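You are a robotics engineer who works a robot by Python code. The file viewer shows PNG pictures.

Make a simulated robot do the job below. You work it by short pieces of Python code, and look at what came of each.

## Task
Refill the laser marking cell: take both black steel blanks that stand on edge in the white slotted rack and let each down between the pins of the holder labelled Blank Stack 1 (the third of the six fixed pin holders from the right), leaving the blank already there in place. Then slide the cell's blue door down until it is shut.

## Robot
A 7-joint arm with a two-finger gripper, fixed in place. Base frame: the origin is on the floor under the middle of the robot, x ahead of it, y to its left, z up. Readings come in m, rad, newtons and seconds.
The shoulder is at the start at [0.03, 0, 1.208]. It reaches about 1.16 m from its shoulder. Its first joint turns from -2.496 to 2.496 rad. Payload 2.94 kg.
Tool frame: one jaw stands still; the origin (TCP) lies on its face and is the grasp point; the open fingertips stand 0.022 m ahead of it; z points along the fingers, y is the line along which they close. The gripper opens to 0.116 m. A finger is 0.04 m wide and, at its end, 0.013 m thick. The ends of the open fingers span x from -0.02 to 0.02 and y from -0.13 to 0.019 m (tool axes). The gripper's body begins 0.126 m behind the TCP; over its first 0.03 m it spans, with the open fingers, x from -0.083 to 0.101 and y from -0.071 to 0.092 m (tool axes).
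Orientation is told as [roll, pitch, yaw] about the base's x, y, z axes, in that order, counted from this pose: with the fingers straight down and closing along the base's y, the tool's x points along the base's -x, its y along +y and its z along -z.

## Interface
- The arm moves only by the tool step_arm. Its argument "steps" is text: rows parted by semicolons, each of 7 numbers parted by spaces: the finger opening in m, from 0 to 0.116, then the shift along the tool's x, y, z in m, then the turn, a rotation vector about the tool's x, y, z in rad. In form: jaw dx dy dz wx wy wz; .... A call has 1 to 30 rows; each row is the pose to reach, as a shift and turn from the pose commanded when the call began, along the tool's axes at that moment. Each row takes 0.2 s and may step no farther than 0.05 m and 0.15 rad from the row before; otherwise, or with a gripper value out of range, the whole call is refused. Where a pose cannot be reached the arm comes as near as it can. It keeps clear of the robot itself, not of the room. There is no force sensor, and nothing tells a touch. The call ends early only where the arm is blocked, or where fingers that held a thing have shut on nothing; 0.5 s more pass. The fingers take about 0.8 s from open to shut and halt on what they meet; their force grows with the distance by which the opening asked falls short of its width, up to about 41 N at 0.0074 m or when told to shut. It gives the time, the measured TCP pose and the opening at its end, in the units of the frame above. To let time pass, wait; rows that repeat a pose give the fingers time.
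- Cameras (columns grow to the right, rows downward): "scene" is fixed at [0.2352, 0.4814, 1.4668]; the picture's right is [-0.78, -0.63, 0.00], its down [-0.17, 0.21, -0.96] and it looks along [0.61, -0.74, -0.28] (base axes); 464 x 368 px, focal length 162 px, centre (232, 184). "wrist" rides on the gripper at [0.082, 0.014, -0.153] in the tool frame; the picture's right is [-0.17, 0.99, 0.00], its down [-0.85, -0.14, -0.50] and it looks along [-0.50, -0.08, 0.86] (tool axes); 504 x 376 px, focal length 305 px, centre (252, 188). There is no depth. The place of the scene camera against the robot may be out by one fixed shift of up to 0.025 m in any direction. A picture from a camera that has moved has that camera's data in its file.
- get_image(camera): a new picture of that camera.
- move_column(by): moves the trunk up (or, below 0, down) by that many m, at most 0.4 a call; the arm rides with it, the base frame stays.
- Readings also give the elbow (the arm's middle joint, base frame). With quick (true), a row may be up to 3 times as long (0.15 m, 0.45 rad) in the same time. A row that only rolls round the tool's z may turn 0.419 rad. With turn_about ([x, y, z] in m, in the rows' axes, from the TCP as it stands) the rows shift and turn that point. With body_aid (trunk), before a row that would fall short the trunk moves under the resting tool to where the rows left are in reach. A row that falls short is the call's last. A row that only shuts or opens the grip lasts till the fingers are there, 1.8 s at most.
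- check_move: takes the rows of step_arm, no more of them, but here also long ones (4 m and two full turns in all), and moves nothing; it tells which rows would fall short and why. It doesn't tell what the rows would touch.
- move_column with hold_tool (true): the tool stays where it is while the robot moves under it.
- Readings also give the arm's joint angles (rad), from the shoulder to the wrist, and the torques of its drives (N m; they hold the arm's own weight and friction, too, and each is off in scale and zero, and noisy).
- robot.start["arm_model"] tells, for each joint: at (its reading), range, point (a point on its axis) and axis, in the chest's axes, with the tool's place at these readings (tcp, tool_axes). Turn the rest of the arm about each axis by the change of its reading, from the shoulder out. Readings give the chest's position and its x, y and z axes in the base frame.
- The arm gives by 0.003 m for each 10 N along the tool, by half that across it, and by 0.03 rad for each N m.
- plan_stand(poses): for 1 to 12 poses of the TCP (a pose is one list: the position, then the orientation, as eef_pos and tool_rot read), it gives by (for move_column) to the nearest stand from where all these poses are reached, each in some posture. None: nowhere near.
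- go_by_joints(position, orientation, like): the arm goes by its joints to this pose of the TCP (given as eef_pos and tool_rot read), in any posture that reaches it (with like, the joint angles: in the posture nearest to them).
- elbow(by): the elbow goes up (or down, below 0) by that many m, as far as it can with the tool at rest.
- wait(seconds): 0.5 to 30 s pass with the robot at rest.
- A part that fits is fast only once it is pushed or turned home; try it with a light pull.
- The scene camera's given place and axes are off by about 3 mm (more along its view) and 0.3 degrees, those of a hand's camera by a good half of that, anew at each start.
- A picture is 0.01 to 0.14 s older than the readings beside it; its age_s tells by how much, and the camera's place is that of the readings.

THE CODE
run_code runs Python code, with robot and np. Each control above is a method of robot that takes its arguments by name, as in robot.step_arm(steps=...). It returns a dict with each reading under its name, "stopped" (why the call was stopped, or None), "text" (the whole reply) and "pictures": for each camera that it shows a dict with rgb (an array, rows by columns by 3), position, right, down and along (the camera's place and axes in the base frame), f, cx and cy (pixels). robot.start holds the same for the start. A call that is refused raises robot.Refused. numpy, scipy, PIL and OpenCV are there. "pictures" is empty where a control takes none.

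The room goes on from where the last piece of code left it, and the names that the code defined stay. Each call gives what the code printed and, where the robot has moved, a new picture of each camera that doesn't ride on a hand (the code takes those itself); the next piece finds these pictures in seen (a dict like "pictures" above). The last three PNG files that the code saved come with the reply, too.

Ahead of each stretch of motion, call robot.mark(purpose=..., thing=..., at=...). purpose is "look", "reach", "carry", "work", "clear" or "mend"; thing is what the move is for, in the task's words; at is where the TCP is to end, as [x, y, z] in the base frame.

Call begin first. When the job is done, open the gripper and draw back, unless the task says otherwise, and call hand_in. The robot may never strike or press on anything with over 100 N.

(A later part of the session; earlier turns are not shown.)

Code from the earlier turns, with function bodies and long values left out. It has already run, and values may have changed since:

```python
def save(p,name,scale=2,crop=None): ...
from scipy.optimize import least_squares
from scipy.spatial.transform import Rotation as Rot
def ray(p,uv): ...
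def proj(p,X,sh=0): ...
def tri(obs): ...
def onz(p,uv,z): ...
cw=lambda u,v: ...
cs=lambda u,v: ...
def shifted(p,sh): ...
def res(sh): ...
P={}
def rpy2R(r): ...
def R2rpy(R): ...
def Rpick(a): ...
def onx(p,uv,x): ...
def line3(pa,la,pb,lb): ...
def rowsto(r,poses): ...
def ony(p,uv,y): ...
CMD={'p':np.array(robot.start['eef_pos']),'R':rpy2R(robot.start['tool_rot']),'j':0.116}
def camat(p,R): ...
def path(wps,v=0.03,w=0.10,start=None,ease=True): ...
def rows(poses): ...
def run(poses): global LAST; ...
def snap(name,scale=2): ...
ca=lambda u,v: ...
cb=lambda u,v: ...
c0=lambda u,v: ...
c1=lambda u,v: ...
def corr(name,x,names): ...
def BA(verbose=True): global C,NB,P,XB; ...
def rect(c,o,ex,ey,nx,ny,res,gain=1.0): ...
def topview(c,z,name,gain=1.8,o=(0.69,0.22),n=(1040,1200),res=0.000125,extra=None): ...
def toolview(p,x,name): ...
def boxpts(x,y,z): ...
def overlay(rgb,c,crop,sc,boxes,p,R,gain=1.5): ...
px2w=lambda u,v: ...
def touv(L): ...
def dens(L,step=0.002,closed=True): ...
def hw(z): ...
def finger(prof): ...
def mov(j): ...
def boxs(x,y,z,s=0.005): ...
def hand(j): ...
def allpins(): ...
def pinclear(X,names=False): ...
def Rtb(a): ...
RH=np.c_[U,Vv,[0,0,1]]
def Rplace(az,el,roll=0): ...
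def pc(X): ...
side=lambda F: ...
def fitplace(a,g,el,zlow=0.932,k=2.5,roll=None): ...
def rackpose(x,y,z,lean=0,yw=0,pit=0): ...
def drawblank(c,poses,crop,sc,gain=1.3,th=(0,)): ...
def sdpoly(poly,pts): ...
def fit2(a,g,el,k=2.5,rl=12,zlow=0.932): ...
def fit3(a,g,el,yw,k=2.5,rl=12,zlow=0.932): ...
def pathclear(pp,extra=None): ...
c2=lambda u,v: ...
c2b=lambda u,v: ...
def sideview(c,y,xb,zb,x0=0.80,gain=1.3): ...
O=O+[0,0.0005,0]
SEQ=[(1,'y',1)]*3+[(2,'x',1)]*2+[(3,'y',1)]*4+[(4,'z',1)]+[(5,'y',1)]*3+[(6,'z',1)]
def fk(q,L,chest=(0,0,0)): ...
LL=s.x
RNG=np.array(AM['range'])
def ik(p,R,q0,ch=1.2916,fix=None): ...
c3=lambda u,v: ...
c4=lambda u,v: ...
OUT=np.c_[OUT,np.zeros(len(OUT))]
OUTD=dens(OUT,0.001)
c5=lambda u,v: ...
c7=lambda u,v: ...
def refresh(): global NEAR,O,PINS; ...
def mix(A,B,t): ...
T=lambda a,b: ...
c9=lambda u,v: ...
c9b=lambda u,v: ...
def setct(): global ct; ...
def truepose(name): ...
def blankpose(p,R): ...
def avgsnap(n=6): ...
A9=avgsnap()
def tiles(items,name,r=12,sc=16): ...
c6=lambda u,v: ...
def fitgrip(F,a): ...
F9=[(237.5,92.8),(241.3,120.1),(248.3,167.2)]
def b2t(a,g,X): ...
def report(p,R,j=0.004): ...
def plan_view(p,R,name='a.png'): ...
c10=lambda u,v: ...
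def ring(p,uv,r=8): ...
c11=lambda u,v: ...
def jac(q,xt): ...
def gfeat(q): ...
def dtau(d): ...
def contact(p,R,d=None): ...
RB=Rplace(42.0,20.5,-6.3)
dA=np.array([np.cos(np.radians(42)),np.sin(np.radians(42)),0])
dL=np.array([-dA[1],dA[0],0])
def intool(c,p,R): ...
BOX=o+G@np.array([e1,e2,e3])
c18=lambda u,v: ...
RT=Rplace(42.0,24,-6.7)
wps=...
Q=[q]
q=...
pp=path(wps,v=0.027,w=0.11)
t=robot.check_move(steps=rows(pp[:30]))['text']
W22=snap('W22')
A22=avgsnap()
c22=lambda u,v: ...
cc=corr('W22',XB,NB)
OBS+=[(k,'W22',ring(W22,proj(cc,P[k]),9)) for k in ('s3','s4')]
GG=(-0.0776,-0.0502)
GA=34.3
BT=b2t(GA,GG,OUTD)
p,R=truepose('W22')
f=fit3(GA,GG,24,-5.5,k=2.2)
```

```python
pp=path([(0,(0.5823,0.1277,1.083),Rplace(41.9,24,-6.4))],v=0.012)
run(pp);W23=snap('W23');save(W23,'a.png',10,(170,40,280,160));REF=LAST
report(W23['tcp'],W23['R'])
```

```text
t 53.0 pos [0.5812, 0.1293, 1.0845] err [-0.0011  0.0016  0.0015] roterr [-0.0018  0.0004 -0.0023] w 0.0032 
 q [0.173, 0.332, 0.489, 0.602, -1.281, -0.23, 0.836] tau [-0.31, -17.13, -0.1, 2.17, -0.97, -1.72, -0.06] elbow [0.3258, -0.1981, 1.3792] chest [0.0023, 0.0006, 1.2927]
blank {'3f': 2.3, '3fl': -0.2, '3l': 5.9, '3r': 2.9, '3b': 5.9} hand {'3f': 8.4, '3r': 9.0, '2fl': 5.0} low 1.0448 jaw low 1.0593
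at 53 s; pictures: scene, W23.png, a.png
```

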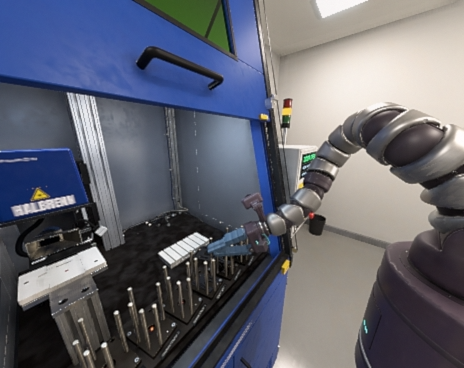

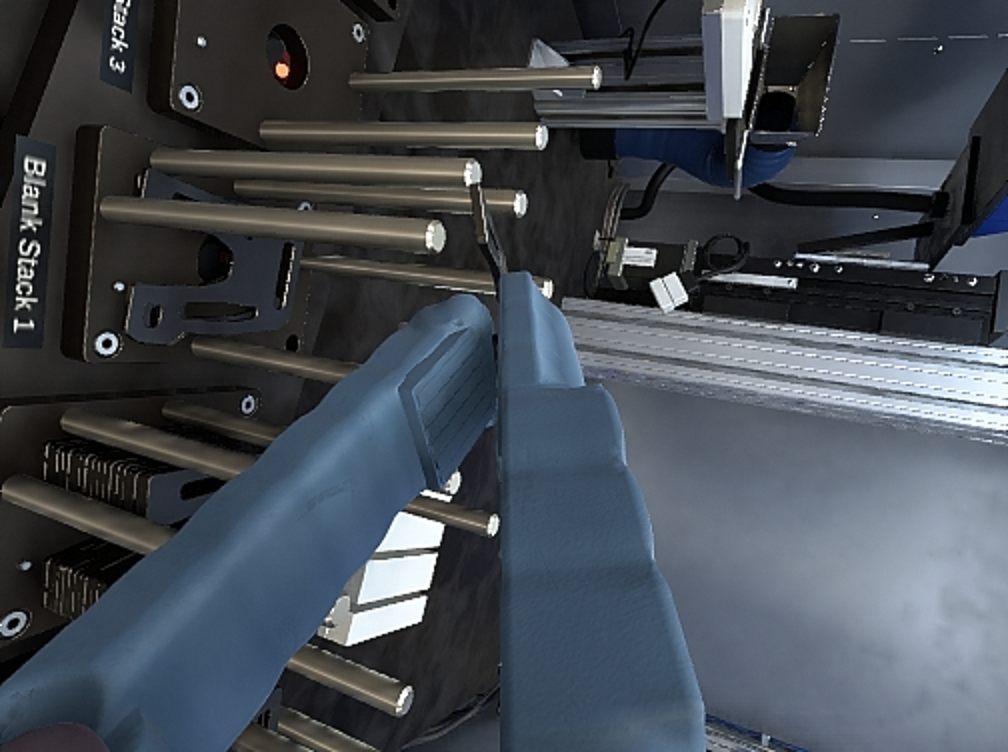

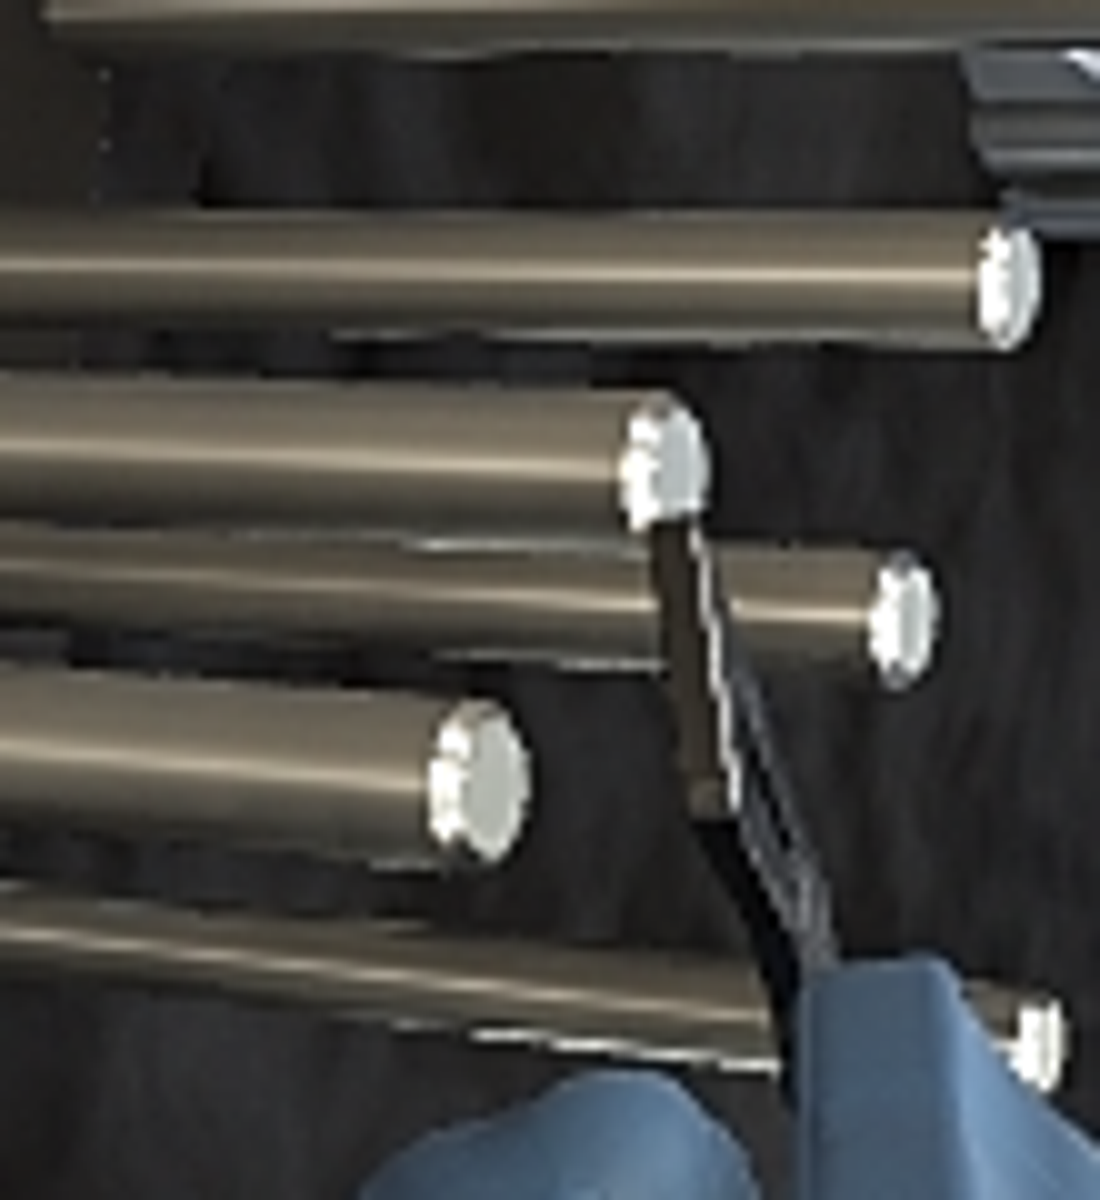

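```python
Rr=CMD['R']
pp=path([(0,(0.5831,0.1272,1.078),Rr),(0,(0.5832,0.1273,1.03),Rr)],v=0.010)
run(pp);W24=snap('W24');report(W24['tcp'],W24['R']);contact(W24['tcp'],W24['R'])
```

```text
t 54.9 pos [0.5821, 0.1276, 1.0324] err [-0.0011  0.0003  0.0024] roterr [ 0.0003 -0.0003 -0.004 ] w 0.0032 
 q [0.117, 0.382, 0.463, 0.572, -1.332, -0.279, 0.904] tau [0.49, -10.48, -1.04, 1.63, -0.65, 1.94, -0.15] elbow [0.3533, -0.1817, 1.3412] chest [0.0038, -0.0006, 1.2916]
blank {'3f': 1.9, '3fl': 1.6, '3l': 7.7, '3r': 1.0, '3b': 5.3} hand {'3f': 10.3, '3r': 7.0, '2f': 11.9, '2fl': 3.3} low 0.9928 jaw low 1.0072
dt [ 0.8   7.48 -1.11 -0.52  0.51  3.58 -0.09]
   3fl -0.022 [2.4 1.8 2.5] 2.5
   3f -0.012 [2.5 1.7 2.8] 1.9
   3r -0.012 [2.9 1.9 2.3] 4.1
   3b -0.036 [2.6 1.8 2. ] 3.0
   2fl -0.02 [3.  2.1 2.6] 4.6
   2fl 0.025 [3.3 1.9 2.9] 4.5
   2f -0.02 [3.3 2.4 2.2] 5.7
at 55 s; pictures: scene, W24.png
```

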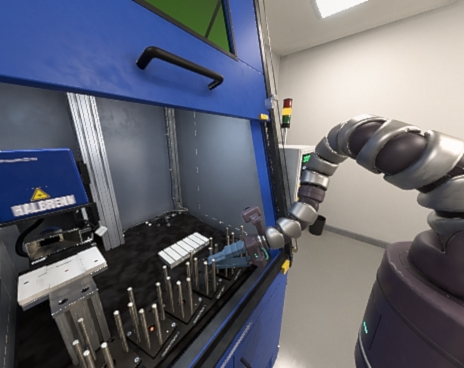

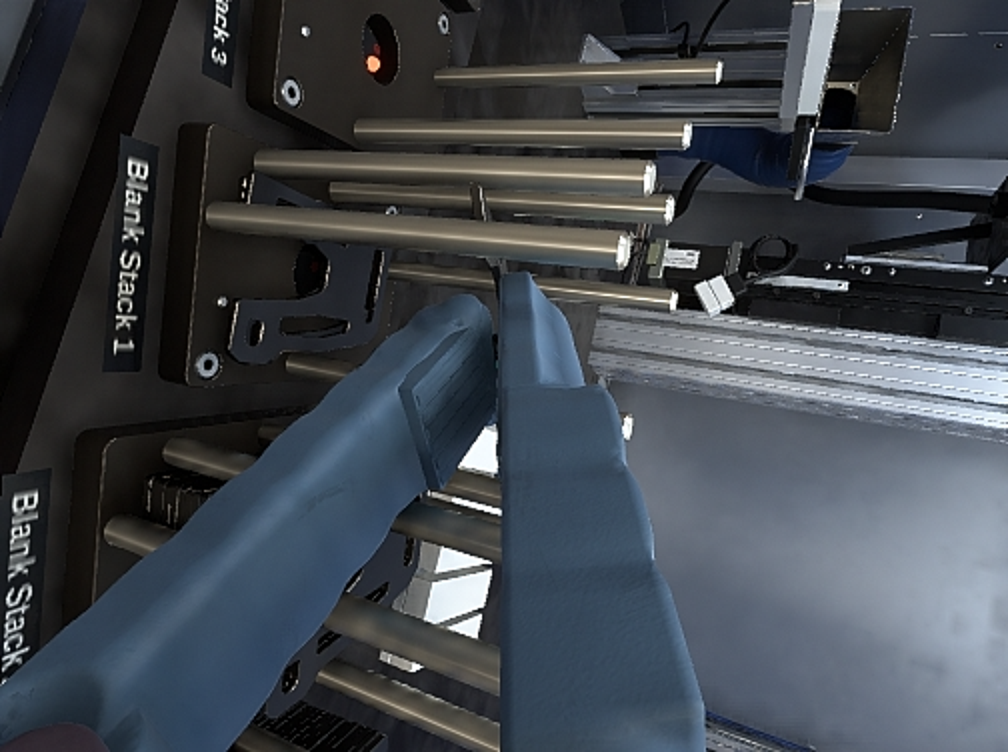

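```python
pb=np.array([0.5833,0.1279,0.9683])
pp=path([(0,(0.5836,0.1279,1.02),Rr),(0,(0.5836,0.1279,0.998),Rplace(41.9,23.3,-6.4)),(0,pb,RB)],v=0.011)
run(pp);W25=snap('W25');report(W25['tcp'],W25['R']);contact(W25['tcp'],W25['R'])
```

```text
t 57.5 pos [0.5839, 0.1281, 0.9697] err [0.0006 0.0002 0.0014] roterr [ 0.0049 -0.0008 -0.0015] w 0.0032 
 q [0.058, 0.463, 0.396, 0.522, -1.375, -0.375, 1.026] tau [0.0, -18.53, 0.04, 1.7, -1.11, -1.2, -0.09] elbow [0.3762, -0.1612, 1.2805] chest [0.0036, -0.001, 1.2916]
blank {'3f': 4.2, '3fl': 0.6, '3l': 6.2, '3r': 1.5, '3b': 1.7} hand {'3f': 11.2, '3r': 6.2, '2f': 10.8, '2fl': 2.2} low 0.9356 jaw low 0.9441
dt [ 0.31  0.56 -0.43 -0.14  0.37  0.43 -0.06]
   3fl -0.022 [-0.6 -0.2  1.1] 1.8
   3f -0.012 [-0.6 -0.1  1.1] 1.8
   3r -0.012 [-0.1  0.3  0.6] 2.2
   3b -0.036 [-0.3  0.2  0.7] 2.1
   2fl -0.02 [0.  0.5 0.6] 2.2
   2fl 0.025 [-0.1  0.4  0.7] 2.4
   2f -0.02 [0.3 0.7 0.4] 2.2
at 57 s; pictures: scene, W25.png
```

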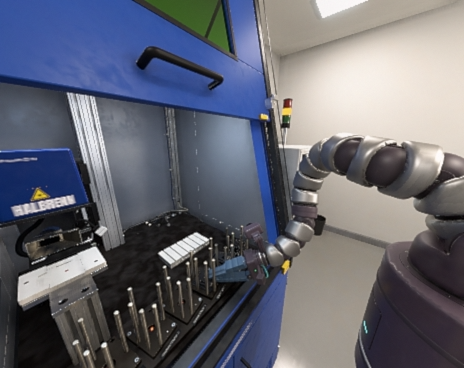

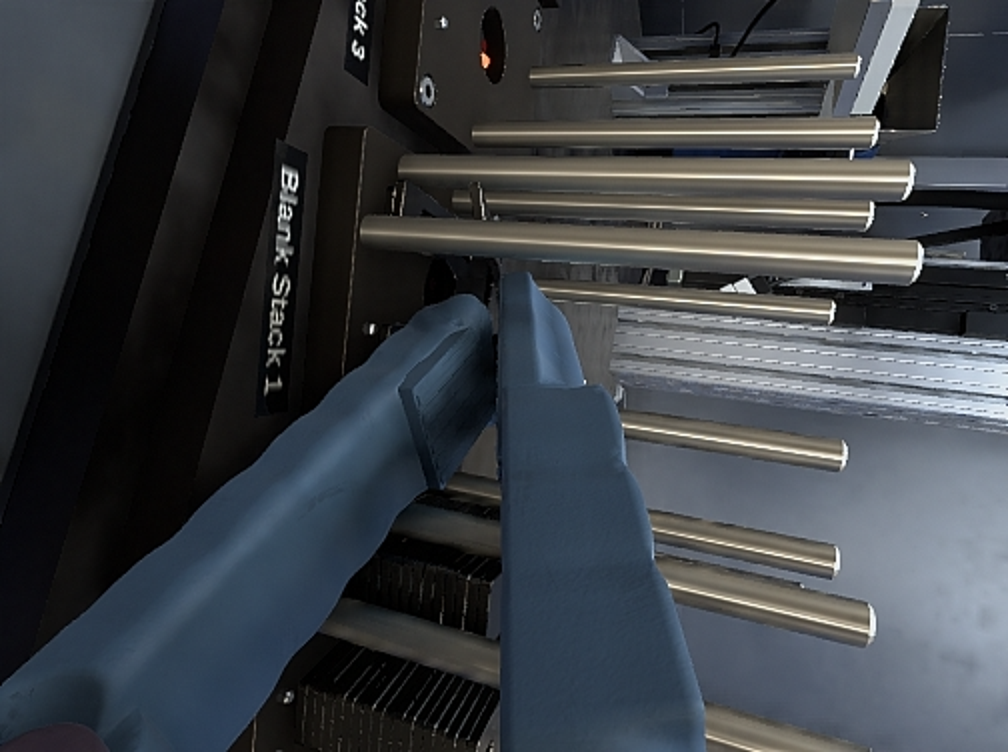

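```python
p0=CMD['p'].copy();pe=p0-0.042*dA+0.002*dL+[0,0,0.003]
robot.mark(purpose='clear',thing='second black steel blank in Blank Stack 1',at=list(map(float,pe)))
st=dict(j=0.008,p=p0,R=RB)
pp=[(0.008,p0,RB)]+path([(0.008,p0-0.012*dA+0.002*dL,RB),(0.008,pe,RB)],v=0.009,start=st)
print(pathclear(pp));run(pp);W26=snap('W26');save(W26,'a.png',7,(150,50,310,200))
S26=robot.get_image(camera='scene')['pictures']['scene']
SA=np.mean([robot.get_image(camera='scene')['pictures']['scene']['rgb'].astype(float) for _ in range(5)],0).astype(np.uint8)
save({'rgb':SA},'s.png',8,(125,30,285,135))
```

```text
['2/2fl', '3/2fl', '4/2fl', '6/2fl', '6/2fl', '7/2fl', '7/2fl', '7/2fl']
t 59.5 pos [0.5511, 0.101, 0.9723] err [ 0.0004 -0.0003  0.001 ] roterr [ 0.0035 -0.0008 -0.0036] w 0.0081 
 q [0.197, 0.464, 0.415, 0.545, -1.489, -0.354, 0.934] tau [-0.19, -14.78, -0.37, 2.01, -1.16, -1.2, -0.01] elbow [0.3406, -0.207, 1.2757] chest [0.0015, -0.0012, 1.292]
at 60 s; pictures: scene, W26.png, a.png, s.png
```

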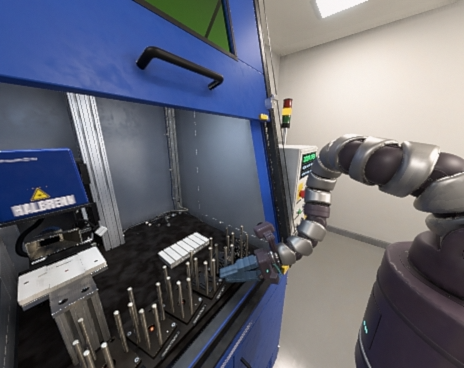

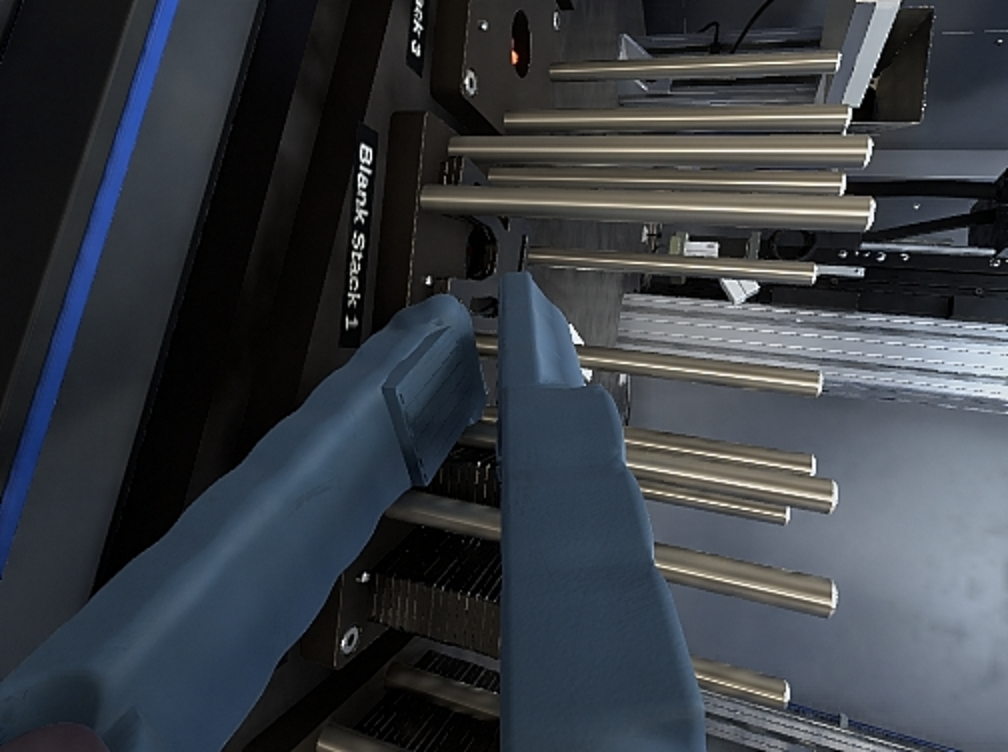

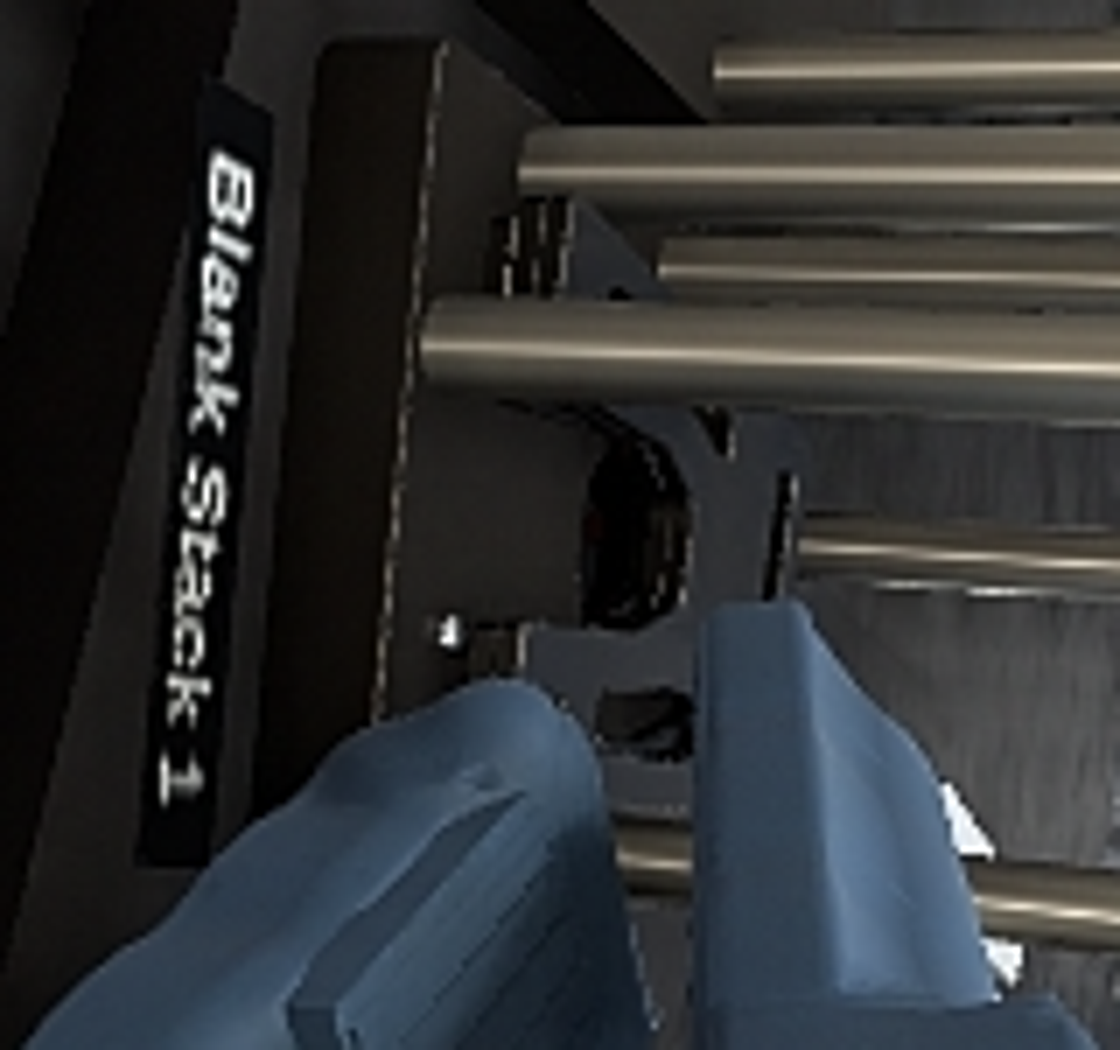

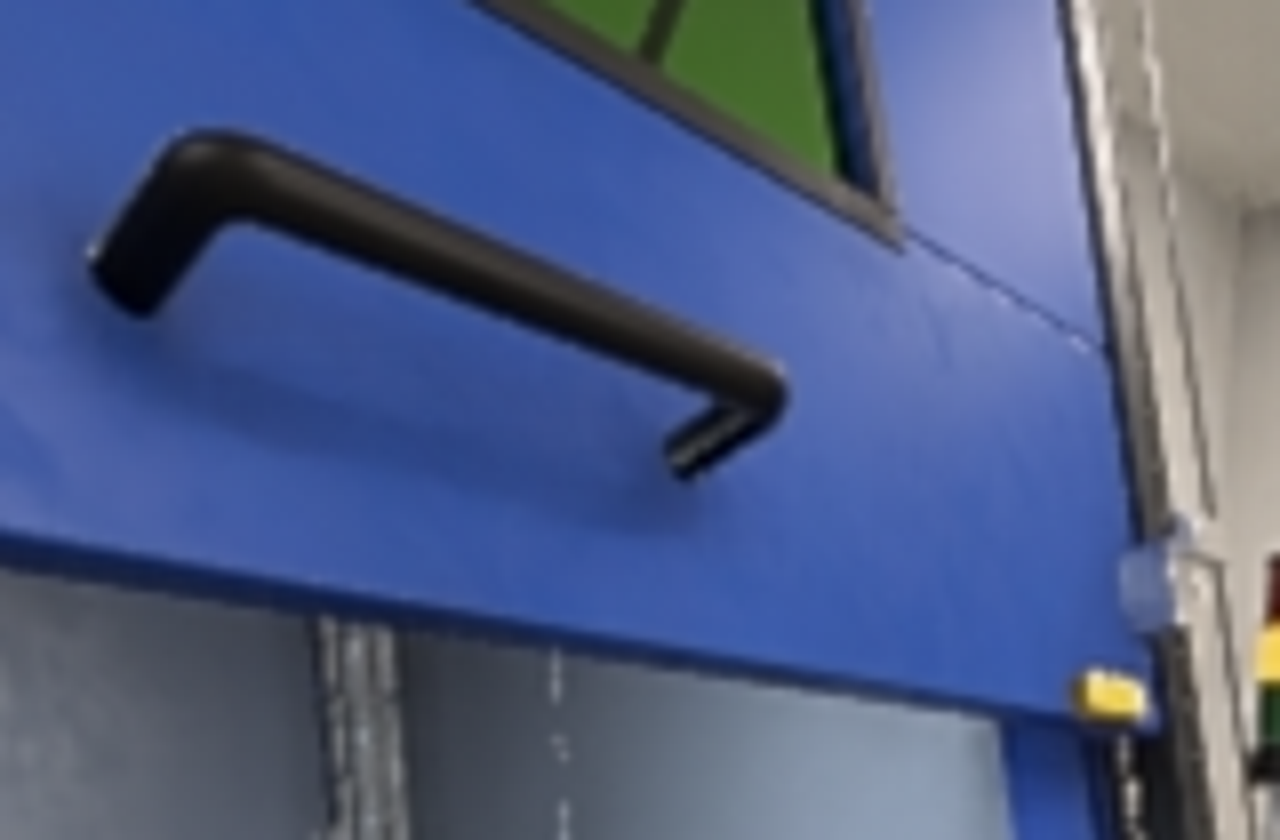

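```python
cd=lambda u,v:np.array([125+u/8,30+v/8]);cS=C['S']
yl=T((437,169),(856,800))[0];yu=ony(cS,cd(1112,695),yl[1]);print(yl,yu,np.degrees(np.arctan2(*(yu-yl)[[0,2]])))
L=line3(C['W0'],[(446/2,235/2),(427/2,752/2)],cS,[(812/3,765/3),(752/3,362/3)]);print(L,np.degrees(np.arctan2(*(L[1]-L[0])[[0,2]])))
a,b=ony(cS,(810/3,765/3),-0.185),ony(cS,cd(1002,725),-0.185);print(a,b,np.degrees(np.arctan2(*(b-a)[[0,2]])))
th=np.radians(13);sdir=np.array([np.sin(th),0,np.cos(th)]);nrm=np.array([-np.cos(th),0,np.sin(th)])
def onplane(c,uv,p0,n):
    d=ray(c,uv);return c['position']+d*((p0-c['position'])@n)/(d@n)
D0=yu-0.012*nrm
f1=onplane(cS,cd(122,282),D0,nrm);f2=onplane(cS,cd(680,460),D0,nrm);print('feet',f1,f2)
b1=ony(cS,cd(205,158),f1[1]);b2=ony(cS,cd(778,392),f2[1]);print('bar',b1,b2,(b1-f1)@nrm,(b1-f1)@sdir,'dia',58/8/161.8*(((b1+b2)/2-cS['position'])@cS['along']))
print('edge',[onplane(cS,uv,D0,nrm) for uv in [(0,75.3),cd(600,622),cd(1150,718)]])
def Rdoor(az,el,flip): return Rplace(az,el,180 if flip else 0)
hb=(b1+b2)/2
for flip in (0,1):
  for el in (0,13,30,45):
    print(flip,el)
    for s in (0,0.22,0.44,0.66):
        best=min([ik(hb-s*sdir,Rdoor(0,el,flip),np.array(q0)) for q0 in ([0,0.2,0,0.5,0,-0.3,1.5-3*flip],LAST['joint angles'],[0.3,0.2,0.5,0.5,-1.3,-0.3,-2*flip])],key=lambda t:t[1]);print('    ',s,best[0].round(2),round(best[1],2))
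```

```text
[ 0.4231 -0.1812  0.8746] [ 0.5831 -0.1812  1.5481] 13.36238483774563
[[ 0.505  -0.1872  0.894 ]
 [ 0.6469 -0.1778  1.5365]] 12.453154931027282
[ 0.5076 -0.185   0.8941] [ 0.6538 -0.185   1.5376] 12.805912210173485
feet [0.6083 0.2929 1.6042] [0.6082 0.1012 1.6037]
bar [0.5596 0.2929 1.6172] [0.5597 0.1012 1.6162] 0.05044831809456818 0.0017015989846115797 dia 0.016382698077712258
edge [array([0.593 , 0.4743, 1.5378]), array([0.5939, 0.1543, 1.5416]), array([ 0.5941, -0.2464,  1.5426])]
0 0
     0 [-0.6  -0.06 -0.59  0.57  0.67 -0.04  2.05] 0.0
     0.22 [-1.09  0.1  -0.17  0.65  1.45 -0.39  1.37] 3.32
     0.44 [-1.28  0.4  -0.15  0.65  1.59 -0.5   2.23] 1.33
     0.66 [-1.52  0.61  0.05  0.51  1.44 -0.55  2.31] 0.0
0 13
     0 [-1.19 -0.14  0.63  0.52  0.67 -0.57 -0.19] 0.0
     0.22 [-0.98  0.01 -0.11  0.65  1.35 -0.29  1.08] 1.43
     0.44 [-1.25  0.31 -0.14  0.65  1.51 -0.41  1.92] 3.27
     0.66 [-1.46  0.51  0.43  0.61  0.68 -0.68  2.04] 0.0
0 30
     0 [-0.24 -0.05 -0.29  0.39  0.26  0.24  1.94] 0.0
     0.22 [-0.81 -0.05  0.36  0.62  1.15 -0.41  0.41] 0.0
     0.44 [-1.04  0.16 -0.09  0.65  1.36 -0.27  1.41] 2.83
     0.66 [-1.24  0.45 -0.23  0.65  1.18 -0.36  2.52] 0.28
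0 45
     0 [-0.16  0.01 -0.21  0.27  0.18  0.41  1.93] 0.0
     0.22 [-0.51 -0.03 -0.3   0.53  0.34  0.15  1.99] 0.0
     0.44 [-0.81  0.09 -0.04  0.65  1.23 -0.17  1.14] 0.98
     0.66 [-1.03  0.35 -0.15  0.65  0.87 -0.29  2.22] 1.11
1 0
     0 [-0.6  -0.06 -0.6   0.57  0.59 -0.03 -1.  ] 0.0
     0.22 [-1.09  0.1  -0.17  0.65  1.45 -0.39 -1.77] 3.32
     0.44 [-1.28  0.4  -0.15  0.65  1.59 -0.5  -0.91] 1.33
     0.66 [-1.51  0.61  0.05  0.51  1.45 -0.55 -0.83] 0.0
1 13
     0 [-0.42 -0.08 -0.43  0.5   0.34  0.07 -1.07] 0.0
     0.22 [-0.98  0.01 -0.11  0.65  1.35 -0.29 -2.06] 1.43
     0.44 [-1.25  0.31 -0.14  0.65  1.51 -0.41 -1.22] 3.27
     0.66 [-1.46  0.51  0.43  0.61  0.68 -0.68 -1.1 ] 0.0
1 30
     0 [-0.26 -0.05 -0.28  0.39  0.21  0.24 -1.17] 0.0
     0.22 [-0.8  -0.04 -0.1   0.62 -1.57  0.18  0.63] 0.0
     0.44 [-1.04  0.16 -0.09  0.65 -1.78  0.27  1.41] 2.83
     0.66 [-1.24  0.45 -0.23  0.65  1.18 -0.36 -0.62] 0.28
1 45
     0 [-0.18  0.02 -0.2   0.27  0.15  0.41 -1.2 ] 0.0
     0.22 [-0.52 -0.03 -0.29  0.53  0.28  0.15 -1.11] 0.0
     0.44 [-0.81  0.09 -0.04  0.65  1.23 -0.17 -2.  ] 0.98
     0.66 [-1.03  0.35 -0.15  0.65  0.87 -0.29 -0.92] 1.11
at 60 s; pictures: none, as the robot has not moved
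```

```python
import time
def Rd(el,yw): return Rplace(0,el,0)@Rot.from_euler('y',yw,degrees=True).as_matrix()
def rm(a,t):
    c,s=np.cos(t),np.sin(t)
    return np.array([[1,0,0],[0,c,-s],[0,s,c]] if a=='x' else [[c,0,s],[0,1,0],[-s,0,c]] if a=='y' else [[c,-s,0],[s,c,0],[0,0,1]])
def fk(q,L,chest=(0,0,0)):
    p=np.array([0.0289,0.0004,-0.084])+chest;R=rm('z',-q[0]);pts=[]
    for (i,a,s),l in zip(SEQ,L):
        p=p+R[:,2]*l;pts.append(p);R=R@rm(a,q[i])
    return p+R[:,2]*L[-1],R,np.array(pts)
mid=RNG.mean(1);half=(RNG[:,1]-RNG[:,0])/2
def ikc(p,R,q0,ch):
    def g(q):
        a,B,_=fk(q,LL,np.array([0.002,0,ch]));return np.r_[(a-p)*100,(B-R).ravel()*15,0.15*((q-mid)/half)**4,(q-q0)*0.03]
    s=least_squares(g,q0,method='lm',max_nfev=200,xtol=1e-4);return s.x,np.abs(s.fun[:12]).max()
t0=time.time();out=[]
for ch in (0.92,1.02,1.12,1.29):
  for el in (20,35,50):
    for yw in (-30,0,30):
        q=np.array([-0.3,0,0,0.3,0.1,0.3,1.6]);m=0;qs=[]
        for s in np.linspace(0,0.66,7):
            q,e=ikc(np.r_[hb[0],0.2,hb[2]]-s*sdir,Rd(el,yw),q,ch);m=max(m,np.abs((q-mid)/half).max()+(e>0.1)*e);qs.append(np.abs((q-mid)/half).max()+(e>0.1)*e)
        print(ch,el,yw,np.round(qs,2))
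print(time.time()-t0)
```

```text
0.92 20 -30 [4.73 2.04 0.85 0.86 0.95 1.04 1.11]
0.92 20 0 [3.55 0.75 0.67 0.66 0.82 1.08 1.18]
0.92 20 30 [2.84 0.6  0.45 0.7  0.95 1.18 1.38]
0.92 35 -30 [6.49 3.85 1.36 0.86 0.85 0.92 0.99]
0.92 35 0 [5.77 2.77 0.77 0.64 0.65 0.87 1.1 ]
0.92 35 30 [4.9  1.72 0.61 0.5  0.78 1.02 1.23]
0.92 50 -30 [8.2  5.74 3.2  1.05 0.85 0.83 0.89]
0.92 50 0 [7.96 5.1  2.08 0.79 0.63 0.68 0.91]
0.92 50 30 [6.74 3.76 0.92 0.63 0.59 0.85 1.07]
1.02 20 -30 [2.38 0.85 0.86 0.94 1.03 1.11 1.18]
1.02 20 0 [0.81 0.68 0.65 0.78 1.03 1.15 1.23]
1.02 20 30 [0.63 0.47 0.65 0.91 1.13 1.33 1.47]
1.02 35 -30 [4.15 1.7  0.87 0.84 0.91 0.99 1.05]
1.02 35 0 [3.12 0.8  0.65 0.64 0.83 1.06 1.16]
1.02 35 30 [2.14 0.63 0.47 0.73 0.97 1.18 1.35]
1.02 50 -30 [6.01 3.52 1.06 0.86 0.82 0.88 0.93]
1.02 50 0 [5.42 2.48 0.81 0.64 0.64 0.87 1.06]
1.02 50 30 [4.15 1.14 0.65 0.54 0.8  1.02 1.2 ]
1.12 20 -30 [0.86 0.85 0.93 1.02 1.1  1.18 1.26]
1.12 20 0 [0.63 0.62 0.74 0.99 1.13 1.21 1.18]
1.12 20 30 [0.47 0.6  0.86 1.09 1.28 1.41 1.36]
1.12 35 -30 [2.03 0.88 0.83 0.9  0.98 1.05 1.12]
1.12 35 0 [0.84 0.66 0.63 0.79 1.01 1.13 1.19]
1.12 35 30 [0.66 0.49 0.68 0.92 1.13 1.29 1.37]
1.12 50 -30 [3.84 1.39 0.88 0.81 0.87 0.93 0.99]
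1.12 50 0 [2.87 0.84 0.65 0.62 0.82 1.01 1.11]
1.12 50 30 [1.62 0.67 0.49 0.75 0.97 1.15 1.26]
1.29 20 -30 [0.89 0.98 1.07 1.15 1.24 1.34 1.46]
1.29 20 0 [0.64 0.83 1.03 1.15 1.18 1.1  0.94]
1.29 20 30 [0.7  0.94 1.14 1.29 1.35 1.22 1.03]
1.29 35 -30 [0.81 0.87 0.94 1.02 1.09 1.19 1.33]
1.29 35 0 [0.62 0.64 0.87 1.04 1.13 1.14 1.05]
1.29 35 30 [0.51 0.76 0.99 1.16 1.27 1.28 1.14]
1.29 50 -30 [0.97 0.8  0.84 0.9  0.96 1.04 1.16]
1.29 50 0 [0.7  0.61 0.67 0.88 1.02 1.09 1.06]
1.29 50 30 [0.55 0.58 0.81 1.01 1.14 1.2  1.15]
2.9194629192352295
at 60 s; pictures: none, as the robot has not moved
```

```python
out=[];Hd=hand(0.016);HA=np.vstack(list(Hd.values()))
for ch in (1.1,1.2,1.29,1.38):
  for el in (45,55,62,70):
    for yw in (-40,-30,-20,-10,0):
      for y in (0.2,0.245):
        q=np.array([-0.3,0,0,0.3,0.1,0.3,1.6]);qs=[]
        for s in np.linspace(0,0.67,7):
            q,e=ikc(np.r_[hb[0],y,hb[2]]-s*sdir,Rd(el,yw),q,ch);qs.append(np.abs((q-mid)/half).max()+(e>0.1)*e)
        out.append((round(max(qs),2),ch,el,yw,y,round(0.05+((BOX@Rd(el,yw).T)@nrm).min(),3),np.round(qs,2),q.round(2)))
out.sort(key=lambda t:t[0])
for o in out[:14]: print(*o)
print()
for o in [o for o in out if o[1]==1.29][:10]: print(*o)
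```

```text
0.83 1.38 55 -10 0.245 0.091 [0.73 0.72 0.75 0.77 0.82 0.83 0.75] [-0.87  0.41 -0.3   0.53  1.24 -0.16  1.88]
0.84 1.38 62 -10 0.245 0.067 [0.84 0.72 0.72 0.73 0.77 0.78 0.74] [-0.79  0.39 -0.3   0.52  1.2  -0.11  1.79]
0.88 1.38 62 -10 0.2 0.067 [0.79 0.68 0.68 0.75 0.85 0.88 0.83] [-0.86  0.39  0.01  0.56  0.84 -0.23  1.68]
0.89 1.38 70 0 0.245 0.038 [0.89 0.67 0.63 0.68 0.8  0.85 0.81] [-0.84  0.36  0.27  0.56  0.57 -0.22  1.35]
0.91 1.38 45 -10 0.245 0.124 [0.73 0.76 0.81 0.83 0.91 0.86 0.75] [-0.96  0.45 -0.31  0.53  1.4  -0.22  1.92]
0.91 1.38 62 0 0.245 0.065 [0.74 0.65 0.63 0.78 0.88 0.91 0.86] [-0.89  0.38  0.21  0.58  0.5  -0.29  1.6 ]
0.91 1.38 70 0 0.2 0.038 [0.85 0.64 0.59 0.74 0.86 0.91 0.87] [-0.69  0.36  0.22  0.59  0.44 -0.24  1.45]
0.92 1.29 45 -10 0.245 0.124 [0.75 0.74 0.77 0.82 0.88 0.92 0.87] [-1.06  0.36 -0.29  0.58  1.36 -0.17  1.93]
0.92 1.38 55 -10 0.2 0.091 [0.68 0.68 0.7  0.83 0.92 0.92 0.85] [-0.96  0.41  0.05  0.57  0.84 -0.29  1.77]
0.93 1.29 55 -10 0.245 0.091 [0.93 0.73 0.73 0.76 0.8  0.87 0.85] [-0.95  0.32 -0.29  0.58  1.25 -0.11  1.83]
0.93 1.38 70 -10 0.2 0.039 [0.93 0.69 0.67 0.66 0.77 0.81 0.78] [-0.73  0.38 -0.1   0.54  0.9  -0.13  1.64]
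0.95 1.38 55 0 0.245 0.088 [0.66 0.64 0.69 0.86 0.94 0.95 0.88] [-0.95  0.4   0.13  0.59  0.55 -0.34  1.82]
0.96 1.29 55 -10 0.2 0.091 [0.87 0.69 0.69 0.74 0.89 0.96 0.94] [-0.94  0.31 -0.04  0.62  0.96 -0.24  1.75]
0.98 1.29 55 -20 0.2 0.09 [0.96 0.75 0.76 0.8  0.84 0.88 0.98] [-0.79  0.32 -0.62  0.54  0.52  0.07  2.94]

0.92 1.29 45 -10 0.245 0.124 [0.75 0.74 0.77 0.82 0.88 0.92 0.87] [-1.06  0.36 -0.29  0.58  1.36 -0.17  1.93]
0.93 1.29 55 -10 0.245 0.091 [0.93 0.73 0.73 0.76 0.8  0.87 0.85] [-0.95  0.32 -0.29  0.58  1.25 -0.11  1.83]
0.96 1.29 55 -10 0.2 0.091 [0.87 0.69 0.69 0.74 0.89 0.96 0.94] [-0.94  0.31 -0.04  0.62  0.96 -0.24  1.75]
0.98 1.29 55 -20 0.2 0.09 [0.96 0.75 0.76 0.8  0.84 0.88 0.98] [-0.79  0.32 -0.62  0.54  0.52  0.07  2.94]
0.98 1.29 55 0 0.245 0.088 [0.83 0.67 0.65 0.76 0.91 0.98 0.97] [-0.92  0.3   0.03  0.63  0.67 -0.28  1.85]
1.0 1.29 62 0 0.2 0.065 [0.94 0.66 0.61 0.74 0.9  0.99 1.  ] [-0.73  0.28  0.04  0.65  0.51 -0.26  1.77]
1.0 1.29 62 0 0.245 0.065 [1.   0.69 0.65 0.67 0.84 0.93 0.94] [-0.84  0.29  0.06  0.62  0.67 -0.23  1.68]
1.01 1.29 45 -10 0.2 0.124 [0.7  0.69 0.73 0.85 0.98 1.01 0.95] [-1.07  0.35 -0.04  0.62  1.03 -0.3   1.93]
1.04 1.29 45 0 0.245 0.121 [0.67 0.65 0.68 0.88 1.   1.04 0.99] [-1.06  0.35 -0.01  0.64  0.79 -0.35  2.04]
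1.04 1.29 62 -10 0.2 0.067 [1.04 0.74 0.68 0.68 0.81 0.9  0.91] [-0.85  0.3  -0.1   0.6   0.97 -0.16  1.68]
at 60 s; pictures: none, as the robot has not moved
```

```python
RD=Rd(48,-10);G0=np.r_[hb[0],0.24,hb[2]]+0.008*RD[:,1];pre=G0-0.085*RD[:,2]+0.008*RD[:,1];print(G0,pre)
p0=CMD['p'].copy()
wps=[(0.010,p0+[-0.004,0.002,0.06],Rplace(42,22,-6)),(0.012,p0+[0.004,0.012,0.14],Rplace(41,27,-6)),(0.025,(0.535,0.18,1.22),mix(Rplace(42,30,-6),RD,0.6)),(0.04,(0.495,0.24,1.38),RD),(0.045,(0.485,0.252,1.58),RD),(0.045,pre,RD)]
pp=path(wps,v=0.036,w=0.11);print(len(pp),pathclear(pp)[:12])
def doorclear(j,p,R):
    X=p+np.vstack(list(hand(j).values()))@R.T;d=np.hypot(X[:,0]-hb[0],X[:,2]-hb[2]).min()-0.008
    Y=X[X[:,2]>1.5];return round(d,3),round(((Y-D0)@nrm).min(),3) if len(Y) else None
print([doorclear(*a) for a in pp[8:]])
print(robot.check_move(steps=rows(pp[:30]))['text'])
print(robot.check_move(steps=rows(pp[::2]+[pp[-1],(0.04,G0,RD),(0,G0-0.33*sdir,RD),(0,G0-0.68*sdir,RD),(0.05,G0-0.66*sdir-0.08*RD[:,2],RD)]))['text'])
q=np.array(LAST['joint angles'])
for j,p,R in pp+[(0,G0-s*sdir,RD) for s in np.linspace(0,0.66,12)]:
    q,e=ik(p,R,q);pts=fk(q,LL,np.array([0.002,0,1.2916]))[2];print(p,q.round(2),round(e,2),pts[8].round(2),np.linalg.norm(pts-cS['position'],axis=1).min().round(2))
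```

```text
[0.5656 0.24   1.622 ] [0.5155 0.2548 1.6896]
25 ['8/2fl', '10/2fl', '11/2fl', '11/2fl', '26/2fl', '46/3f', '60/3f', '75/3f', '92/3f', '112/3f', '138/3f', '170/3f']
[(np.float64(0.212), None), (np.float64(0.193), None), (np.float64(0.171), None), (np.float64(0.15), np.float64(0.13)), (np.float64(0.128), np.float64(0.103)), (np.float64(0.107), np.float64(0.109)), (np.float64(0.089), np.float64(0.122)), (np.float64(0.08), np.float64(0.132)), (np.float64(0.084), np.float64(0.112)), (np.float64(0.1), np.float64(0.091)), (np.float64(0.095), np.float64(0.072)), (np.float64(0.076), np.float64(0.081)), (np.float64(0.058), np.float64(0.09)), (np.float64(0.039), np.float64(0.093)), (np.float64(0.035), np.float64(0.09)), (np.float64(0.046), np.float64(0.086)), (np.float64(0.053), np.float64(0.084))]
would fall short: row 5, 6, 7, 8, 9, 10, 11, 12, 13, 14, 15, 16, 17, 18, 19, 20, 21, 22, 23, 24, 25 (row 5: joint 4 at its end (1 is at the shoulder); short by 0.01 m and 0.017 rad; another posture of the arm reaches the last pose; with body_aid the robot looks for a place from which the rows are in reach)
would fall short: row 3, 4, 5, 6, 7, 8, 9, 10, 11, 12, 13, 14, 15, 16, 17, 18 (row 3: joint 4 at its end (1 is at the shoulder); short by 0.009 m and 0.035 rad; another posture of the arm reaches the last pose; with body_aid the robot looks for a place from which the rows are in reach)
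[0.5492 0.1014 0.9837] [ 0.22  0.45  0.42  0.55 -1.5  -0.34  0.93] 0.0 [ 0.34 -0.21  1.29] 0.5
[0.5472 0.1023 1.0103] [ 0.26  0.42  0.43  0.57 -1.49 -0.31  0.89] 0.0 [ 0.32 -0.22  1.31] 0.51
[0.5474 0.1043 1.0462] [ 0.3   0.38  0.45  0.6  -1.43 -0.26  0.82] 0.0 [ 0.31 -0.23  1.34] 0.51
[0.5521 0.1084 1.0836] [ 0.32  0.33  0.46  0.63 -1.29 -0.23  0.76] 0.0 [ 0.3  -0.22  1.38] 0.51
[0.5547 0.1141 1.1146] [ 0.31  0.29  0.43  0.64 -1.11 -0.21  0.75] 0.0 [ 0.3  -0.21  1.42] 0.51
[0.5535 0.1227 1.1375] [ 0.24  0.23  0.16  0.65 -0.96 -0.3   1.18] 0.56 [ 0.34 -0.13  1.51] 0.5
[0.5506 0.1345 1.1564] [ 0.13  0.18  0.12  0.65 -0.8  -0.26  1.35] 1.19 [ 0.33 -0.08  1.55] 0.49
[0.5465 0.1482 1.1737] [-0.06  0.13  0.06  0.65 -0.5  -0.22  1.49] 2.05 [ 0.31 -0.    1.59] 0.46
[0.5417 0.1624 1.1916] [-0.29  0.1   0.    0.65 -0.05 -0.18  1.48] 1.92 [0.28 0.07 1.62] 0.4
[0.5366 0.176  1.2124] [-0.46  0.08 -0.03  0.65  0.36 -0.17  1.38] 0.98 [0.24 0.12 1.63] 0.35
[0.5306 0.189  1.2382] [-0.59  0.06 -0.12  0.64  0.56 -0.13  1.47] 0.0 [0.2  0.16 1.64] 0.31
[0.5216 0.2037 1.2685] [-0.66  0.05 -0.31  0.61  0.74 -0.01  1.64] 0.0 [0.14 0.21 1.64] 0.27
[0.5115 0.2183 1.3018] [-0.62  0.04 -0.48  0.55  0.81  0.13  1.82] 0.0 [0.1  0.24 1.62] 0.24
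[0.5023 0.2307 1.3366] [-0.52  0.01 -0.58  0.49  0.81  0.23  1.96] 0.0 [0.08 0.25 1.62] 0.23
[0.4959 0.2389 1.3714] [-0.41 -0.01 -0.6   0.44  0.78  0.29  2.02] 0.0 [0.07 0.25 1.63] 0.23
[0.4929 0.2425 1.4056] [-0.34 -0.03 -0.58  0.41  0.74  0.33  2.02] 0.0 [0.07 0.25 1.64] 0.24
[0.4903 0.2454 1.4408] [-0.26 -0.04 -0.56  0.38  0.7   0.36  2.02] 0.0 [0.07 0.24 1.66] 0.26
[0.4881 0.2476 1.4766] [-0.18 -0.05 -0.53  0.34  0.66  0.4   2.02] 0.0 [0.07 0.24 1.68] 0.28
[0.4864 0.2494 1.5126] [-0.1  -0.05 -0.5   0.31  0.61  0.43  2.03] 0.0 [0.07 0.23 1.7 ] 0.3
[0.4853 0.2509 1.5484] [-0.03 -0.05 -0.46  0.27  0.56  0.47  2.04] 0.0 [0.08 0.22 1.72] 0.32
[0.485  0.2521 1.5835] [ 0.04 -0.03 -0.42  0.22  0.52  0.51  2.06] 0.0 [0.09 0.21 1.73] 0.35
[0.49   0.2532 1.6181] [ 0.11 -0.01 -0.39  0.16  0.46  0.56  2.09] 0.0 [0.11 0.2  1.75] 0.38
[0.5007 0.2541 1.6523] [ 0.17  0.05 -0.35  0.06  0.39  0.63  2.15] 0.0 [0.15 0.18 1.76] 0.41
[0.5107 0.2546 1.6777] [-0.2   0.13 -0.25  0.02 -0.06  0.68  2.14] 0.0 [0.18 0.18 1.77] 0.41
[0.5155 0.2548 1.6896] [-0.61  0.16 -0.12  0.03 -0.46  0.68  2.09] 0.0 [0.18 0.19 1.77] 0.4
[0.5656 0.24   1.622 ] [-0.6   0.12 -0.09  0.17 -0.43  0.54  2.2 ] 0.0 [0.19 0.17 1.77] 0.42
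[0.5521 0.24   1.5636] [-0.61  0.08 -0.11  0.27 -0.39  0.46  2.33] 0.0 [0.16 0.16 1.76] 0.37
[0.5386 0.24   1.5051] [-0.62  0.06 -0.14  0.34 -0.36  0.39  2.43] 0.0 [0.15 0.17 1.75] 0.33
[0.5251 0.24   1.4466] [-0.63  0.05 -0.18  0.4  -0.32  0.33  2.53] 0.0 [0.13 0.18 1.73] 0.28
[0.5116 0.24   1.3882] [-0.67  0.04 -0.23  0.46 -0.27  0.27  2.62] 0.0 [0.13 0.2  1.71] 0.25
[0.4981 0.24   1.3297] [-0.71  0.06 -0.28  0.5  -0.21  0.21  2.71] 0.0 [0.12 0.22 1.68] 0.22
[0.4846 0.24   1.2713] [-0.77  0.08 -0.33  0.54 -0.15  0.15  2.8 ] 0.0 [0.11 0.25 1.64] 0.19
[0.4711 0.24   1.2128] [-0.84  0.11 -0.39  0.57 -0.08  0.1   2.9 ] 0.0 [0.11 0.28 1.59] 0.18
[0.4576 0.24   1.1543] [-0.9   0.16 -0.44  0.59  0.01  0.05  3.  ] 0.0 [0.1  0.3  1.54] 0.17
[0.4441 0.24   1.0959] [-0.94  0.21 -0.49  0.6   0.21  0.01  3.  ] 0.0 [0.09 0.32 1.49] 0.18
[0.4306 0.24   1.0374] [-0.96  0.27 -0.54  0.6   0.4  -0.01  3.  ] 0.0 [0.08 0.34 1.43] 0.2
[0.4171 0.24   0.9789] [-0.94  0.33 -0.61  0.58  0.6  -0.01  3.  ] 0.0 [0.07 0.34 1.37] 0.22
at 60 s; pictures: scene
```

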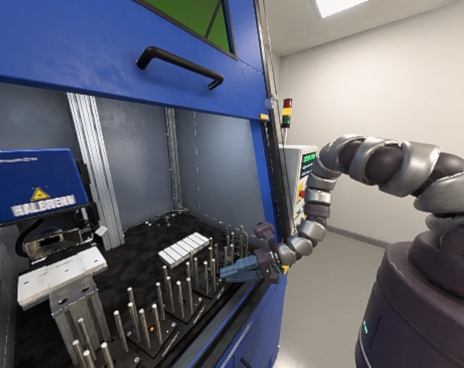

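```python
RD=Rd(54,-8);G0=np.r_[hb[0],0.225,hb[2]]+0.008*RD[:,1];pre=G0-0.075*RD[:,2]+0.008*RD[:,1];print(G0,pre)
p0=CMD['p']+[0,0,0.095]
def wayup(p0): return [(0.010,p0+[0.002,0.006,0.045],Rplace(42,24,-6)),(0.018,(0.58,0.15,1.17),mix(Rplace(42,27,-6),RD,0.5)),(0.03,(0.55,0.205,1.25),mix(Rplace(42,27,-6),RD,0.9)),(0.04,(0.495,0.228,1.38),RD),(0.045,(0.485,0.233,1.59),RD),(0.045,pre,RD)]
pp=path(wayup(p0),v=0.036,w=0.11,start=dict(j=0.008,p=p0,R=CMD['R']));print(len(pp),pathclear(pp)[:12]);print([tuple(map(lambda v:v and float(v),doorclear(*a))) for a in pp[6:]])
q=np.array(LAST['joint angles'])
for j,p,R in pp+[(0,G0-s*sdir,RD) for s in np.linspace(0,0.66,12)]:
    q,e=ik(p,R,q,1.387);pts=fk(q,LL,np.array([0.002,0,1.387]))[2];print(p,q.round(2),round(e,2),pts[8].round(2),np.linalg.norm(pts-cS['position'],axis=1).min().round(2))
```

```text
[0.5661 0.225  1.6214] [0.5289 0.2354 1.6862]
25 ['8/2fl', '18/2fl', '35/2fl', '46/3f', '51/3f', '58/3f', '69/3f', '83/3fl', '101/3fl', '124/3fl', '149/4f', '176/4f']
[(0.214, None), (0.192, None), (0.168, None), (0.144, None), (0.122, 0.086), (0.104, 0.071), (0.092, 0.067), (0.082, 0.088), (0.068, 0.103), (0.059, 0.114), (0.067, 0.103), (0.088, 0.086), (0.086, 0.075), (0.071, 0.084), (0.057, 0.092), (0.04, 0.093), (0.029, 0.085), (0.038, 0.076), (0.045, 0.071)]
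[0.5511 0.1027 1.0804] [ 0.21  0.45  0.42  0.55 -1.49 -0.33  0.93] 0.0 [ 0.34 -0.21  1.39] 0.5
[0.5523 0.1062 1.1067] [ 0.23  0.41  0.45  0.58 -1.44 -0.29  0.88] 0.0 [ 0.33 -0.21  1.41] 0.5
[0.5559 0.1123 1.1247] [ 0.22  0.38  0.48  0.6  -1.3  -0.25  0.77] 0.0 [ 0.32 -0.21  1.44] 0.5
[0.5624 0.1196 1.1367] [ 0.19  0.35  0.45  0.63 -1.02 -0.27  0.66] 0.0 [ 0.33 -0.19  1.46] 0.5
[0.5701 0.1281 1.146 ] [ 0.11  0.32  0.42  0.64 -0.73 -0.3   0.62] 0.0 [ 0.35 -0.15  1.49] 0.49
[0.5766 0.1376 1.1553] [-0.05  0.27  0.12  0.65 -0.37 -0.36  1.19] 0.21 [ 0.38 -0.02  1.56] 0.47
[0.5799 0.148  1.1673] [-0.2   0.24  0.09  0.65 -0.12 -0.34  1.3 ] 0.0 [0.37 0.04 1.59] 0.43
[0.5778 0.1609 1.1838] [-0.33  0.22  0.09  0.63  0.14 -0.29  1.31] 0.0 [0.35 0.08 1.62] 0.39
[0.5705 0.1774 1.2035] [-0.47  0.19  0.02  0.61  0.45 -0.22  1.35] 0.0 [0.32 0.14 1.65] 0.34
[0.5603 0.1936 1.226 ] [-0.55  0.18 -0.13  0.59  0.75 -0.12  1.44] 0.0 [0.28 0.2  1.67] 0.29
[0.5498 0.2052 1.2505] [-0.55  0.16 -0.31  0.56  0.91 -0.02  1.58] 0.0 [0.23 0.24 1.67] 0.27
[0.5363 0.213  1.2784] [-0.54  0.13 -0.43  0.55  0.97  0.06  1.69] 0.0 [0.18 0.26 1.67] 0.26
[0.5194 0.2197 1.3102] [-0.53  0.1  -0.51  0.53  0.98  0.13  1.78] 0.0 [0.15 0.26 1.68] 0.25
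[0.5041 0.2249 1.3439] [-0.52  0.06 -0.56  0.52  0.98  0.19  1.84] 0.0 [0.12 0.26 1.69] 0.26
[0.4952 0.2279 1.3778] [-0.48  0.03 -0.59  0.5   0.96  0.24  1.86] 0.0 [0.1  0.26 1.7 ] 0.27
[0.4923 0.2292 1.4117] [-0.42  0.01 -0.59  0.47  0.93  0.28  1.86] 0.0 [0.09 0.25 1.71] 0.28
[0.4898 0.2302 1.4467] [-0.35 -0.01 -0.59  0.44  0.9   0.31  1.87] 0.0 [0.09 0.25 1.73] 0.3
[0.4878 0.231  1.4825] [-0.27 -0.03 -0.57  0.41  0.86  0.35  1.87] 0.0 [0.08 0.24 1.74] 0.31
[0.4863 0.2316 1.5182] [-0.18 -0.04 -0.55  0.38  0.81  0.38  1.88] 0.0 [0.08 0.23 1.76] 0.33
[0.4854 0.2322 1.5534] [-0.1  -0.05 -0.52  0.35  0.77  0.42  1.88] 0.0 [0.08 0.23 1.78] 0.36
[0.485  0.2329 1.5874] [-0.02 -0.05 -0.49  0.31  0.72  0.45  1.9 ] 0.0 [0.09 0.22 1.8 ] 0.38
[0.4909 0.2338 1.6201] [ 0.06 -0.04 -0.45  0.27  0.67  0.48  1.92] 0.0 [0.1  0.21 1.81] 0.41
[0.5068 0.2346 1.652 ] [ 0.14 -0.02 -0.41  0.21  0.61  0.52  1.96] 0.0 [0.12 0.2  1.83] 0.44
[0.5218 0.2352 1.6754] [ 0.21  0.01 -0.39  0.16  0.57  0.55  2.01] 0.0 [0.15 0.19 1.84] 0.46
[0.5289 0.2354 1.6862] [ 0.23  0.03 -0.38  0.13  0.54  0.57  2.03] 0.0 [0.16 0.18 1.84] 0.47
[0.5661 0.225  1.6214] [ 0.18  0.03 -0.42  0.2   0.57  0.48  1.97] 0.0 [0.18 0.19 1.82] 0.45
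[0.5526 0.225  1.5629] [ 0.05  0.   -0.47  0.29  0.65  0.41  1.92] 0.0 [0.15 0.21 1.79] 0.4
[0.5391 0.225  1.5045] [-0.1   0.   -0.51  0.36  0.72  0.35  1.9 ] 0.0 [0.14 0.23 1.76] 0.36
[0.5256 0.225  1.446 ] [-0.27  0.01 -0.54  0.42  0.79  0.3   1.89] 0.0 [0.13 0.24 1.74] 0.32
[0.5121 0.225  1.3875] [-0.42  0.04 -0.55  0.48  0.84  0.24  1.9 ] 0.0 [0.12 0.25 1.71] 0.28
[0.4986 0.225  1.3291] [-0.57  0.08 -0.52  0.53  0.89  0.17  1.91] 0.0 [0.12 0.26 1.69] 0.25
[0.4851 0.225  1.2706] [-0.68  0.12 -0.48  0.56  0.93  0.1   1.92] 0.0 [0.13 0.28 1.66] 0.22
[0.4716 0.225  1.2121] [-0.76  0.17 -0.41  0.59  0.95  0.02  1.94] 0.0 [0.15 0.29 1.63] 0.2
[0.4581 0.225  1.1537] [-0.82  0.23 -0.34  0.6   0.96 -0.05  1.97] 0.0 [0.17 0.31 1.59] 0.19
[0.4446 0.225  1.0952] [-0.85  0.29 -0.28  0.6   0.95 -0.12  2.  ] 0.0 [0.19 0.33 1.55] 0.16
[0.4311 0.225  1.0368] [-0.87  0.35 -0.25  0.58  0.95 -0.17  2.03] 0.0 [0.21 0.34 1.49] 0.13
[0.4176 0.225  0.9783] [-0.88  0.41 -0.23  0.56  0.97 -0.2   2.05] 0.0 [0.21 0.35 1.43] 0.13
at 60 s; pictures: none, as the robot has not moved
```

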